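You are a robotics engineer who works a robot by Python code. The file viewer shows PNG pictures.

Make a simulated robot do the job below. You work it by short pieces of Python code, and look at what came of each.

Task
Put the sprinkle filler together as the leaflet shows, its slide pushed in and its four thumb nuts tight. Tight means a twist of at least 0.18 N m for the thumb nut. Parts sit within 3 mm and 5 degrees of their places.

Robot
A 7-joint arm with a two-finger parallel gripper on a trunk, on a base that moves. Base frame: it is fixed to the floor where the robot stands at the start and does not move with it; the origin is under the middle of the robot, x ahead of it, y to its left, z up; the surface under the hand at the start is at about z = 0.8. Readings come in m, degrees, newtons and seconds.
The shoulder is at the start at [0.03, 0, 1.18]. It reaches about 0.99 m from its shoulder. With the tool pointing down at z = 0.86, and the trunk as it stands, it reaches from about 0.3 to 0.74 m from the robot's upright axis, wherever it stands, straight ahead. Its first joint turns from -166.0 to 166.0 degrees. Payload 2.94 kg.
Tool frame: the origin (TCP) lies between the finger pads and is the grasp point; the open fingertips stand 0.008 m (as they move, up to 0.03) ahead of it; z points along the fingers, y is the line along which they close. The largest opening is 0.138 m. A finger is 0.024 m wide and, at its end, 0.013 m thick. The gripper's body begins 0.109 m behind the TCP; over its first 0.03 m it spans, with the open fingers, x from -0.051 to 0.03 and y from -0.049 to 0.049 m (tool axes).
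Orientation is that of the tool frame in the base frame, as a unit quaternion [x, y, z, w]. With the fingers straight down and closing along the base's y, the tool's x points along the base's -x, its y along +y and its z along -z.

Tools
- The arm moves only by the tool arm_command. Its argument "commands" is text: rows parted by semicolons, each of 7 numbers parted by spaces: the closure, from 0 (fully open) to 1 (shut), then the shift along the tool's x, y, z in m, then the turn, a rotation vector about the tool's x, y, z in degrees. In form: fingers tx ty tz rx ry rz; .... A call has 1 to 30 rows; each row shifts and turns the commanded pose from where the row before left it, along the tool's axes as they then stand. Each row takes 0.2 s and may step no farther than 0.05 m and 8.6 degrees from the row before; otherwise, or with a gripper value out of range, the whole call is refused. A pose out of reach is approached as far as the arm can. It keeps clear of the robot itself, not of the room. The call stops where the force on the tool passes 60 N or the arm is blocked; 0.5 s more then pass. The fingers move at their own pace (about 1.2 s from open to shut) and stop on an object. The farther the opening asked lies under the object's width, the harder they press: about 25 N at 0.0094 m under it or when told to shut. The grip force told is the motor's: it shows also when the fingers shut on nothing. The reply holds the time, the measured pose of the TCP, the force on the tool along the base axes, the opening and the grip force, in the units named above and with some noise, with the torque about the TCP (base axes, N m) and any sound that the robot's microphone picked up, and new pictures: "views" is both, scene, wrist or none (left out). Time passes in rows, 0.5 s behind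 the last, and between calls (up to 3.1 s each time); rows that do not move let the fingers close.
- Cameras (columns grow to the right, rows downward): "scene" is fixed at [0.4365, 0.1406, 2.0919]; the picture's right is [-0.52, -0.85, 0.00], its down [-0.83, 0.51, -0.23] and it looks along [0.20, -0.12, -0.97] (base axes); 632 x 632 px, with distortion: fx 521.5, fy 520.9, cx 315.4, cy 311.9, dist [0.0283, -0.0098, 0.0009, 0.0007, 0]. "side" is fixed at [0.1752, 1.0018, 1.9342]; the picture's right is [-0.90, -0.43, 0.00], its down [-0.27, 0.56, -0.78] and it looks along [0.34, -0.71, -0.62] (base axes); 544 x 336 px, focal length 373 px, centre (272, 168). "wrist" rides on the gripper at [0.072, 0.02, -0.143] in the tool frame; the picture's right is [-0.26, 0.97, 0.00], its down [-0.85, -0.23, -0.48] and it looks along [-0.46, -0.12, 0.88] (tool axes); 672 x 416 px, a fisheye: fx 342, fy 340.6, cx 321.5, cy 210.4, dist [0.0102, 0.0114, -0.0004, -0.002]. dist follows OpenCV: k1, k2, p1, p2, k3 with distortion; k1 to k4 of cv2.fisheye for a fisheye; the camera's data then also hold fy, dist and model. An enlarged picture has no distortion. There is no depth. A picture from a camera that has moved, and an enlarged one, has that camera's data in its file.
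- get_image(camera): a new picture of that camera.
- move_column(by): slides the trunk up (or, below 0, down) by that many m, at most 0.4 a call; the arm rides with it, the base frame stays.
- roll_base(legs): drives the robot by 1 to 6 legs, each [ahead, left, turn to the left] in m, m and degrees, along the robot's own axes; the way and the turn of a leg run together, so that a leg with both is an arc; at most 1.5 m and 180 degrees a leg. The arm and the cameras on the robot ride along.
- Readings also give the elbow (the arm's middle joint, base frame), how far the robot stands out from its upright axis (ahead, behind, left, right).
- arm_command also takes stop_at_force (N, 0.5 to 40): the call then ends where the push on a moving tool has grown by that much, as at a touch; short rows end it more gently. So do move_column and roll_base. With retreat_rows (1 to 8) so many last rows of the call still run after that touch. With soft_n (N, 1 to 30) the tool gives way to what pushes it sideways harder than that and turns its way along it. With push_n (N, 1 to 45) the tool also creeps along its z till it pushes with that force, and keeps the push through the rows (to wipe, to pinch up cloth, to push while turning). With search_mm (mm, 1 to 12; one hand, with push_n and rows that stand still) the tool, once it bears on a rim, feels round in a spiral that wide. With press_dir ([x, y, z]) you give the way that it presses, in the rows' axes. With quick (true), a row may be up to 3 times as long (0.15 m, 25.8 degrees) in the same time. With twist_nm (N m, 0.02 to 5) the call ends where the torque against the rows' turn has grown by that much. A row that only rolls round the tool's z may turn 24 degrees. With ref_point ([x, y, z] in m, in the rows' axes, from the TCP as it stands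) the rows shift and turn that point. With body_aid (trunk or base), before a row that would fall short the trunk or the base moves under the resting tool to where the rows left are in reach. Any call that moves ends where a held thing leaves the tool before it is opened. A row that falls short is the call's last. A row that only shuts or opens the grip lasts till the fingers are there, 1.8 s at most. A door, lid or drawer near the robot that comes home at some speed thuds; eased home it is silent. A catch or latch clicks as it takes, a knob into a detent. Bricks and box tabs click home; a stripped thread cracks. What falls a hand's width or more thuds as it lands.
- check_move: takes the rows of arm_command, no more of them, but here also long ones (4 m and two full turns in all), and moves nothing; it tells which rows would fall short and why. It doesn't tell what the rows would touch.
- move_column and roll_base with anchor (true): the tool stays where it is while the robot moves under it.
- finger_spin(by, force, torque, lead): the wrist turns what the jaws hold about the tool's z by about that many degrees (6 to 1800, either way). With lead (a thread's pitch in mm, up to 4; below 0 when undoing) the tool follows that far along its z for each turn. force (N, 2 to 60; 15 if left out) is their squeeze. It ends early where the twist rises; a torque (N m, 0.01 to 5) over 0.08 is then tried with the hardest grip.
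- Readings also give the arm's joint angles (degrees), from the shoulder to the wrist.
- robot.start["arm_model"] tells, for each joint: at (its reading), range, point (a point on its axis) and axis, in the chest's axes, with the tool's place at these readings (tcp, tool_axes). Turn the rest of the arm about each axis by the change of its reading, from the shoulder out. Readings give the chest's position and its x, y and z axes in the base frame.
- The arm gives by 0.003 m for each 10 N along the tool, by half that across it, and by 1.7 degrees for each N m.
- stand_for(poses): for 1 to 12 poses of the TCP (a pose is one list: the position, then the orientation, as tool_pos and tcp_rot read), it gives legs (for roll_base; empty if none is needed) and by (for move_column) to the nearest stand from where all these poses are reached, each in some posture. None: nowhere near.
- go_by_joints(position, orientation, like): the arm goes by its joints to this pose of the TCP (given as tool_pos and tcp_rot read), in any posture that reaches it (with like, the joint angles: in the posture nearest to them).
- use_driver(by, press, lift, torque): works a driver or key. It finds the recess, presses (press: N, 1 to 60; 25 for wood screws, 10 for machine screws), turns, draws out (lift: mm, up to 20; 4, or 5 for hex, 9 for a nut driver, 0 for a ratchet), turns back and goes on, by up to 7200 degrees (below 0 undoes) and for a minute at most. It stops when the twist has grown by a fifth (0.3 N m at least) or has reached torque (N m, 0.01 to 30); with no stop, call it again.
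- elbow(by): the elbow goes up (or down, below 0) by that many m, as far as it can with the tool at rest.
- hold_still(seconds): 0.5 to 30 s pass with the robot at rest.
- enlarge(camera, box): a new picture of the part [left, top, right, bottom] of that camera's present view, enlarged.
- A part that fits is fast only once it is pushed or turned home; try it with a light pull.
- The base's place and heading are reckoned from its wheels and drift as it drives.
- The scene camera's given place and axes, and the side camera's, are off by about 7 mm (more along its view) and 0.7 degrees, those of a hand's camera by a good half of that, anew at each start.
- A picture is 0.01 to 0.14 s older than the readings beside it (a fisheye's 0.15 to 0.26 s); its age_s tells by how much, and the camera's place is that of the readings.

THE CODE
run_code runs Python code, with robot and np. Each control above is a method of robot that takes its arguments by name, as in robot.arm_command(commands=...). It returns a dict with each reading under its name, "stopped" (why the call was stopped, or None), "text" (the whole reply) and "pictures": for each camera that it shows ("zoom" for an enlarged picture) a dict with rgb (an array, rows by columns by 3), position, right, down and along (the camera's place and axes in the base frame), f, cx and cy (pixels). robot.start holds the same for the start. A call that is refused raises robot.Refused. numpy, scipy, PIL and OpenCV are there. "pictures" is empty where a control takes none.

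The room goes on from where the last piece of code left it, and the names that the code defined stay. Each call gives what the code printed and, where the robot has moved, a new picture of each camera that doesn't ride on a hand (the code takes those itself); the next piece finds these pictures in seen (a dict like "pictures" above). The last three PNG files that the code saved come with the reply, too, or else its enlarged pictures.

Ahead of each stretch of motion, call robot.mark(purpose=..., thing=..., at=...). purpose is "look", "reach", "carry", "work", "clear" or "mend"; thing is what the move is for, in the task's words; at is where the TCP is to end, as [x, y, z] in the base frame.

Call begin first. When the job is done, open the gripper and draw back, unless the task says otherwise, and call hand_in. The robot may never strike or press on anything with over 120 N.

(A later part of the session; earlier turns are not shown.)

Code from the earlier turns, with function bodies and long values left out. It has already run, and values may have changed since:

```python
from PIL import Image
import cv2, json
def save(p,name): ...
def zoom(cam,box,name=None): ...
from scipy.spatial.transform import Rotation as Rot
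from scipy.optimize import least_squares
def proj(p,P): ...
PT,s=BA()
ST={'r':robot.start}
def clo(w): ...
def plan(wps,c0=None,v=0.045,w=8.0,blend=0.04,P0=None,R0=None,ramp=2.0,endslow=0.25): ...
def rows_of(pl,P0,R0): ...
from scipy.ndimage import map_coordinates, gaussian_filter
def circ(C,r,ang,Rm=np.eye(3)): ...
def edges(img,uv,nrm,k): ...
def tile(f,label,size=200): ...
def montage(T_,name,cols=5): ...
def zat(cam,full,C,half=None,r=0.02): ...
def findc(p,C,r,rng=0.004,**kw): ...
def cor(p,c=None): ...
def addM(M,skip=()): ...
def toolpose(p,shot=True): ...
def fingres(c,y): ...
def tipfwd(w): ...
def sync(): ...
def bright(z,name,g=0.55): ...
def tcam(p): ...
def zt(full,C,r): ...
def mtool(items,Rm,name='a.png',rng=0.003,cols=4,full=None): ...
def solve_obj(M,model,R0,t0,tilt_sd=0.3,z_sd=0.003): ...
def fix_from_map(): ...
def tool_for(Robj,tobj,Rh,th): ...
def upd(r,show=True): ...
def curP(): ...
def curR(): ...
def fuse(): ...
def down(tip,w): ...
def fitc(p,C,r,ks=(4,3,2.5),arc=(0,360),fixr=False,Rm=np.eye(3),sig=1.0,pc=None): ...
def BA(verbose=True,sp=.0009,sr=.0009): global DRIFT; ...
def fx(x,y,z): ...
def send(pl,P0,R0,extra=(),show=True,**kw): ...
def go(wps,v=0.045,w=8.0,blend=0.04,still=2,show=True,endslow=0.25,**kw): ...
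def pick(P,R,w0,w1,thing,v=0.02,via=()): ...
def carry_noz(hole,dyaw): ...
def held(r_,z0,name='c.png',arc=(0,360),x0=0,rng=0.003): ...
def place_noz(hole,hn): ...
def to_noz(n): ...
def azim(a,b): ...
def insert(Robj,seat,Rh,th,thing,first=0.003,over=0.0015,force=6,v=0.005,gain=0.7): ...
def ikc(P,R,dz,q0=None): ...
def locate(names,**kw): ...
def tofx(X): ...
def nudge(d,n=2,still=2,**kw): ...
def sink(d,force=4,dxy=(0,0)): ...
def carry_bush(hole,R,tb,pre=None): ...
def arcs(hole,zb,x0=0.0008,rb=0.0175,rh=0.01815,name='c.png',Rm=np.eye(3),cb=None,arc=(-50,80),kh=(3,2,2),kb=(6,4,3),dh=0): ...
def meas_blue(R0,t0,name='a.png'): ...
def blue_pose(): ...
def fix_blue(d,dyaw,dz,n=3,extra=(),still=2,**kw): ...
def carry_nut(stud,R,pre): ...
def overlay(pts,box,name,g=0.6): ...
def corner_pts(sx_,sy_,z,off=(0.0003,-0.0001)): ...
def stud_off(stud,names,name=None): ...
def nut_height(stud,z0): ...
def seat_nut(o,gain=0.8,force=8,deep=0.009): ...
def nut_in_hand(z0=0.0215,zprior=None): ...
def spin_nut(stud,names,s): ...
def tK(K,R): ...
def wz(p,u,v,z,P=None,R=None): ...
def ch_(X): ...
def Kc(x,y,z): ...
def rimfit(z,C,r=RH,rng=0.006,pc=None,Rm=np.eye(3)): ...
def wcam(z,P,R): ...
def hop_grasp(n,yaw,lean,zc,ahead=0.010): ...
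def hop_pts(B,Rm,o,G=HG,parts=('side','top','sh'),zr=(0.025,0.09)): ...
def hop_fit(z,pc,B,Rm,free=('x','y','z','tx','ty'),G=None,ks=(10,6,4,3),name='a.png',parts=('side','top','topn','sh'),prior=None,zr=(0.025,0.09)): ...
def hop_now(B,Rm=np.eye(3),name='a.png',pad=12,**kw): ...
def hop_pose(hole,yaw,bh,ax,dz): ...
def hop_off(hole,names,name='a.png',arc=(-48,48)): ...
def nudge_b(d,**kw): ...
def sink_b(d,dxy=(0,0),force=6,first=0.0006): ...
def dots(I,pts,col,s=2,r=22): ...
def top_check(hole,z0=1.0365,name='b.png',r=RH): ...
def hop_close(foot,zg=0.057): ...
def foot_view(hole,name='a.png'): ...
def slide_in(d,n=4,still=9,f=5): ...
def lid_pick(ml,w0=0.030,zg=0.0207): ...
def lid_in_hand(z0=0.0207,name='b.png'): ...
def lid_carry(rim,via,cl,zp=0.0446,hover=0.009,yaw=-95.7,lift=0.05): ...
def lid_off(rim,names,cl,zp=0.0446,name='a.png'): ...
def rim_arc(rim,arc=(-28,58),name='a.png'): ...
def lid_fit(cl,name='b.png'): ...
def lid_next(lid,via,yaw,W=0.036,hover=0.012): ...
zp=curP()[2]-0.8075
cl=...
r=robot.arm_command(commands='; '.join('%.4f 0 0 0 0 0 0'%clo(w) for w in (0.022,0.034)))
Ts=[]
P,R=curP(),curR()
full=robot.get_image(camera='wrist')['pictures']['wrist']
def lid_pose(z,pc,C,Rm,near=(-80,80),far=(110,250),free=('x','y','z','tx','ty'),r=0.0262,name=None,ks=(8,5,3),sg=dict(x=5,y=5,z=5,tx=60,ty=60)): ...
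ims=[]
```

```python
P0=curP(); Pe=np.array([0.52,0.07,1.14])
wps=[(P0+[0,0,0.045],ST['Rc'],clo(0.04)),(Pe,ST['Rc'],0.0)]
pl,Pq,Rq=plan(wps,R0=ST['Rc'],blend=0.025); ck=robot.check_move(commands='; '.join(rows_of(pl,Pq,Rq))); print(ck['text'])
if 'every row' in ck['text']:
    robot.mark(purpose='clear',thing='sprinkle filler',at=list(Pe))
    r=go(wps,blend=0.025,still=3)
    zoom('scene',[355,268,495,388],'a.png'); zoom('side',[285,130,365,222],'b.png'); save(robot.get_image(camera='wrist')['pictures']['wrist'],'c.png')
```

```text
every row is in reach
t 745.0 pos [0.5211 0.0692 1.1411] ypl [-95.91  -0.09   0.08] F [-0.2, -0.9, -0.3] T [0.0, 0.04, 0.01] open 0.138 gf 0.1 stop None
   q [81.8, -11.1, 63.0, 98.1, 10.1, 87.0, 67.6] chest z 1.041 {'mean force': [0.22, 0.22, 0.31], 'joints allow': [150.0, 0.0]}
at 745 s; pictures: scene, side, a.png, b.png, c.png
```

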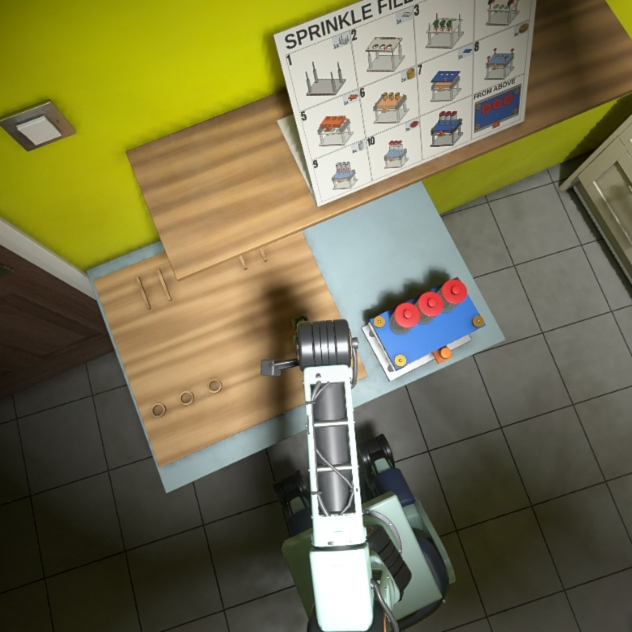

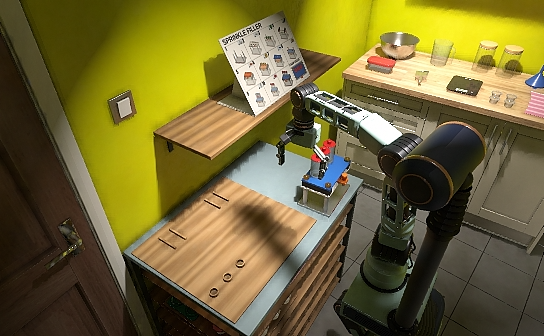

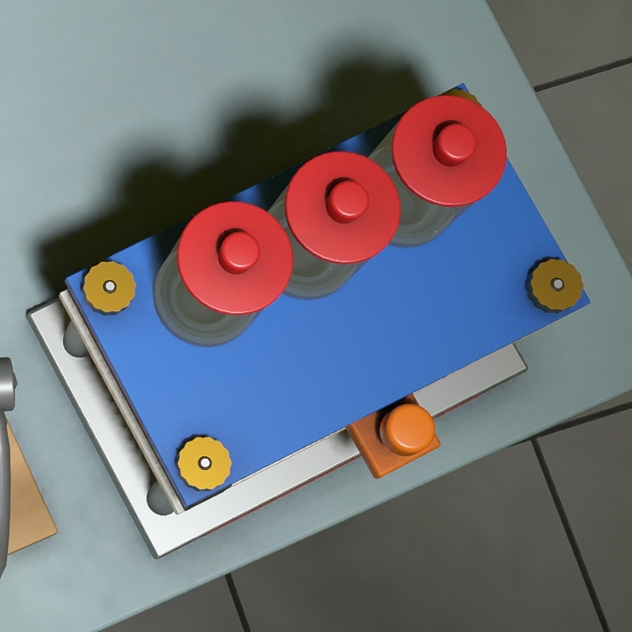

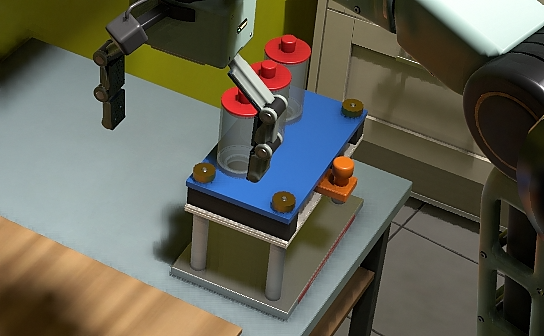

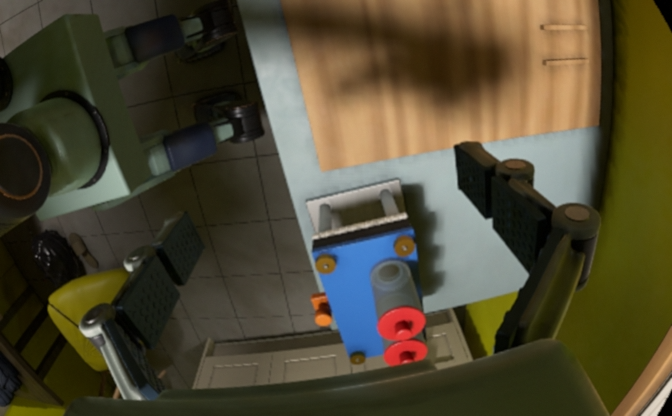

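```python
fs=robot.get_image(camera='scene')['pictures']['scene']; fd=robot.get_image(camera='side')['pictures']['side']; Ts=[]
for n,h in zip('LMR',('b_mL','b_mM','b_mR')):
    C=np.r_[PT[h][:2],1.0372]; z=zat('scene',fs,C,r=0.03); f=findc(z,C,0.0262,0.003); Ts.append(tile(f,n)); print('lid',n,((f['C']-C)*1000).round(1),'dia %.1f inl %.2f'%(f['r']*2000,f['inl']))
    K=np.r_[PT[h][:2],1.051]; z=zat('scene',fs,K,r=0.012); g=findc(z,K,0.0088,0.003); print('   knob',((g['C']-K)*1000).round(1),'dia %.1f inl %.2f'%(g['r']*2000,g['inl']))
for n in ('pFL_top','pFR_top','pBL_top'):
    z=zat('scene',fs,PT[n],r=0.014); f=findc(z,PT[n]-[0,0,0.002],0.012,0.002); Ts.append(tile(f,n)); print(n,((f['C']-PT[n])*1000).round(1),'dia %.1f'%(f['r']*2000))
K=fx(-0.077,0,0.953); z=zat('scene',fs,K,r=0.014); f=findc(z,K,0.012,0.003); Ts.append(tile(f,'slide')); print('slide knob',tofx(f['C']),f['r']*2)
montage(Ts,'a.png',7)
print([k for k in PT if 's' in k[:2] or 'kn' in k])
zoom('scene',[420,72,530,160],'b.png'); zoom('wrist',[290,170,450,370],'c.png');
```

```text
lid L [0.  0.2 0. ] dia 52.1 inl 0.89
   knob [ 0.6 -0.1  0. ] dia 16.6 inl 0.64
lid M [-1.2  0.2  0. ] dia 52.2 inl 0.89
   knob [-0.5 -0.1  0. ] dia 16.7 inl 0.65
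lid R [ 0.3 -1.4  0. ] dia 52.1 inl 0.85
   knob [ 0.9 -1.7  0. ] dia 16.7 inl 0.72
pFL_top [ 0.1  0.  -2. ] dia 25.0
pFR_top [ 0.2 -0.4 -2. ] dia 25.0
pBL_top [ 0.1 -0.  -2. ] dia 25.0
slide knob [-0.0772 -0.0011  0.953 ] 0.02357280852509284
['s_c1', 's_c2', 's_c3', 's_c4', 's_c4b', 's_m1', 's_m2', 's_m3', 's_knob', 's_mX', 's_mL', 's_mM', 's_mR']
at 745 s; pictures: a.png, b.png, c.png
```

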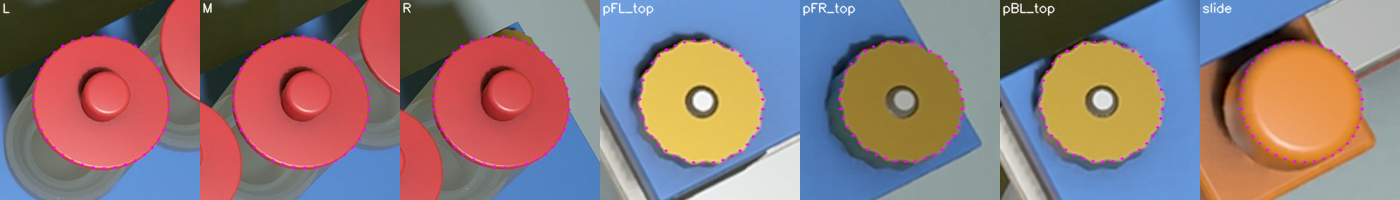

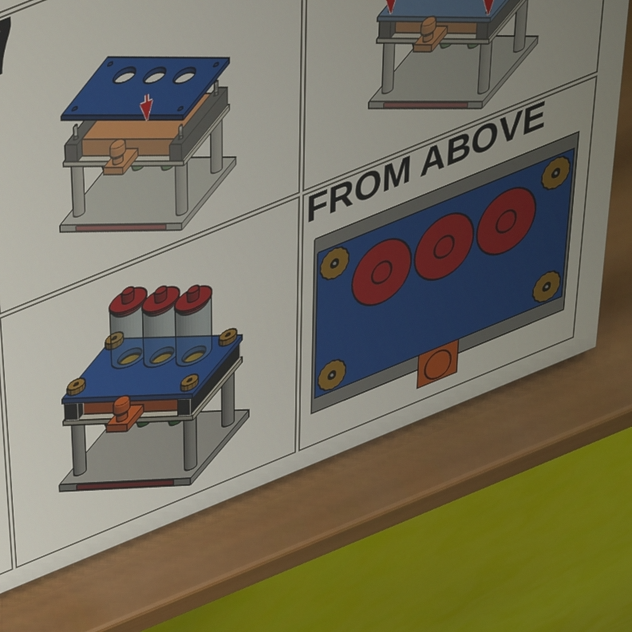

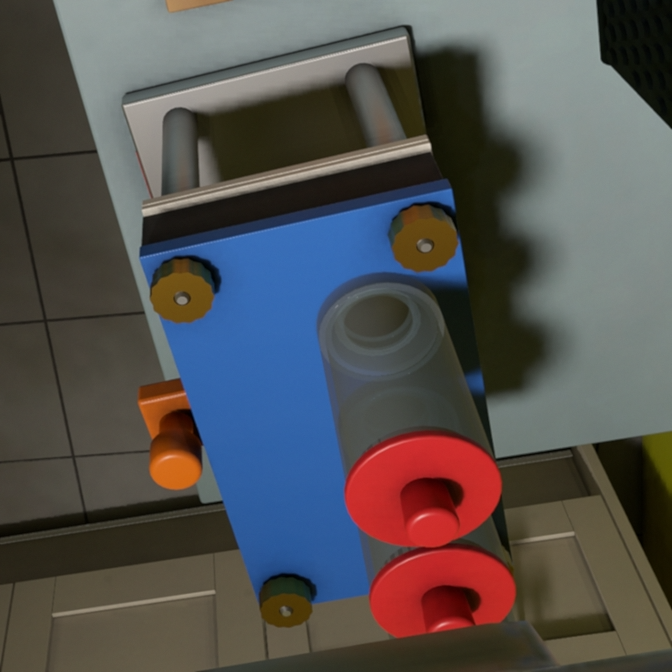

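```python
ims=[]; res={}
for n,h in zip('MR',('b_mM','b_mR')):
    C=PT['h%srim'%n].copy(); C[2]=1.035; print(n)
    z=zat('side',fd,C,r=0.03); near=(-80,80) if n=='R' else (20,85)
    x,im=lid_pose(z,cor(z),C,np.eye(3),free=('x','y'),near=(-20,80) if n=='R' else (-80,80),far=(100,150) if n=='R' else (100,150),ks=(6,4,3)); ims.append(im)
    K=C+[0,0,0.0165]; g=findc(z,K,0.0085,0.004); print('   knob side',((g['C']-K)*1000).round(1),'dia %.1f inl %.2f'%(g['r']*2000,g['inl'])); ims.append(cv2.resize(tile(g,n),(336,336)))
Image.fromarray(np.hstack(ims)).save('a.png')
zoom('side',[312,134,344,158],'b.png')
for n in ('pFR_top','pFL_top','pBL_top','pBR_top'):
    z=zat('side',fd,PT[n],r=0.014); f=findc(z,PT[n]-[0,0,0.0015],0.0125,0.003); print(n,((f['C']-PT[n])*1000).round(1),'dia %.1f inl %.2f'%(f['r']*2000,f['inl']))
```

```text
M
   {'x': 0.63, 'y': -1.2} inl 0.85
   knob side [ 1.3 -2.8  0. ] dia 17.4 inl 0.86
R
   {'x': -0.4, 'y': -3.7} inl 1.0
   knob side [ 1.  -3.9  0. ] dia 17.6 inl 0.93
pFR_top [ 0.5 -1.1 -1.5] dia 24.5 inl 0.96
pFL_top [ 0.5 -0.4 -1.5] dia 24.2 inl 0.86
pBL_top [ 0.7 -0.6 -1.5] dia 24.4 inl 1.00
pBR_top [ 1.3  4.4 -1.5] dia 28.5 inl 0.51
at 745 s; pictures: a.png, b.png
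```

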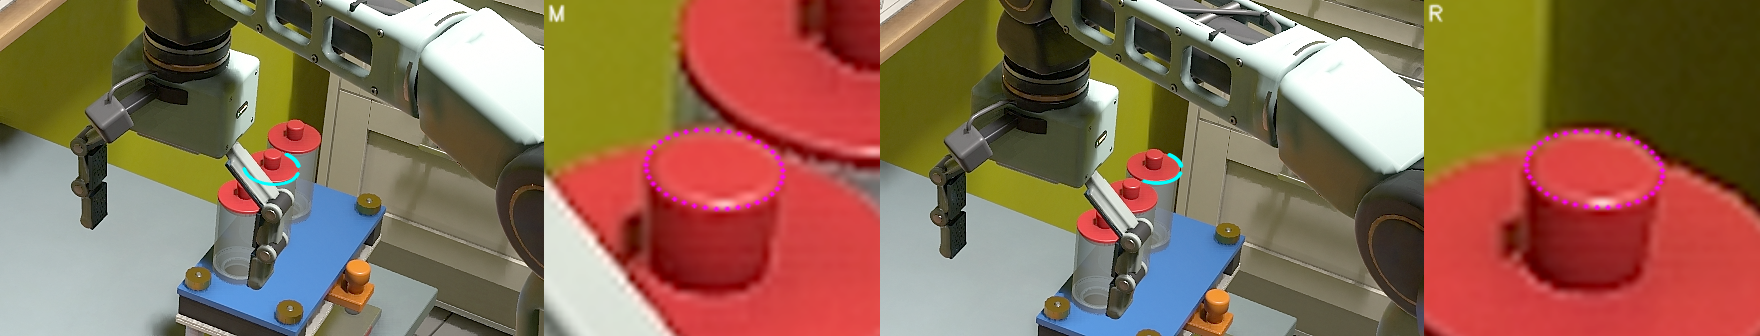

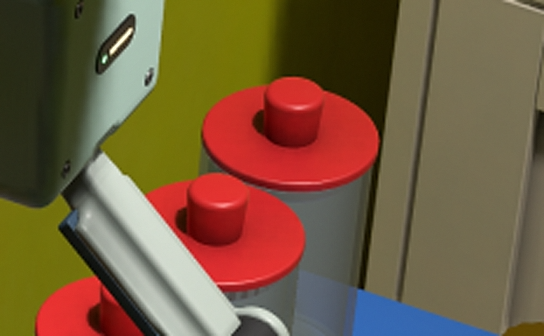

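Request:
hand_in()

```text
Handed in.
```

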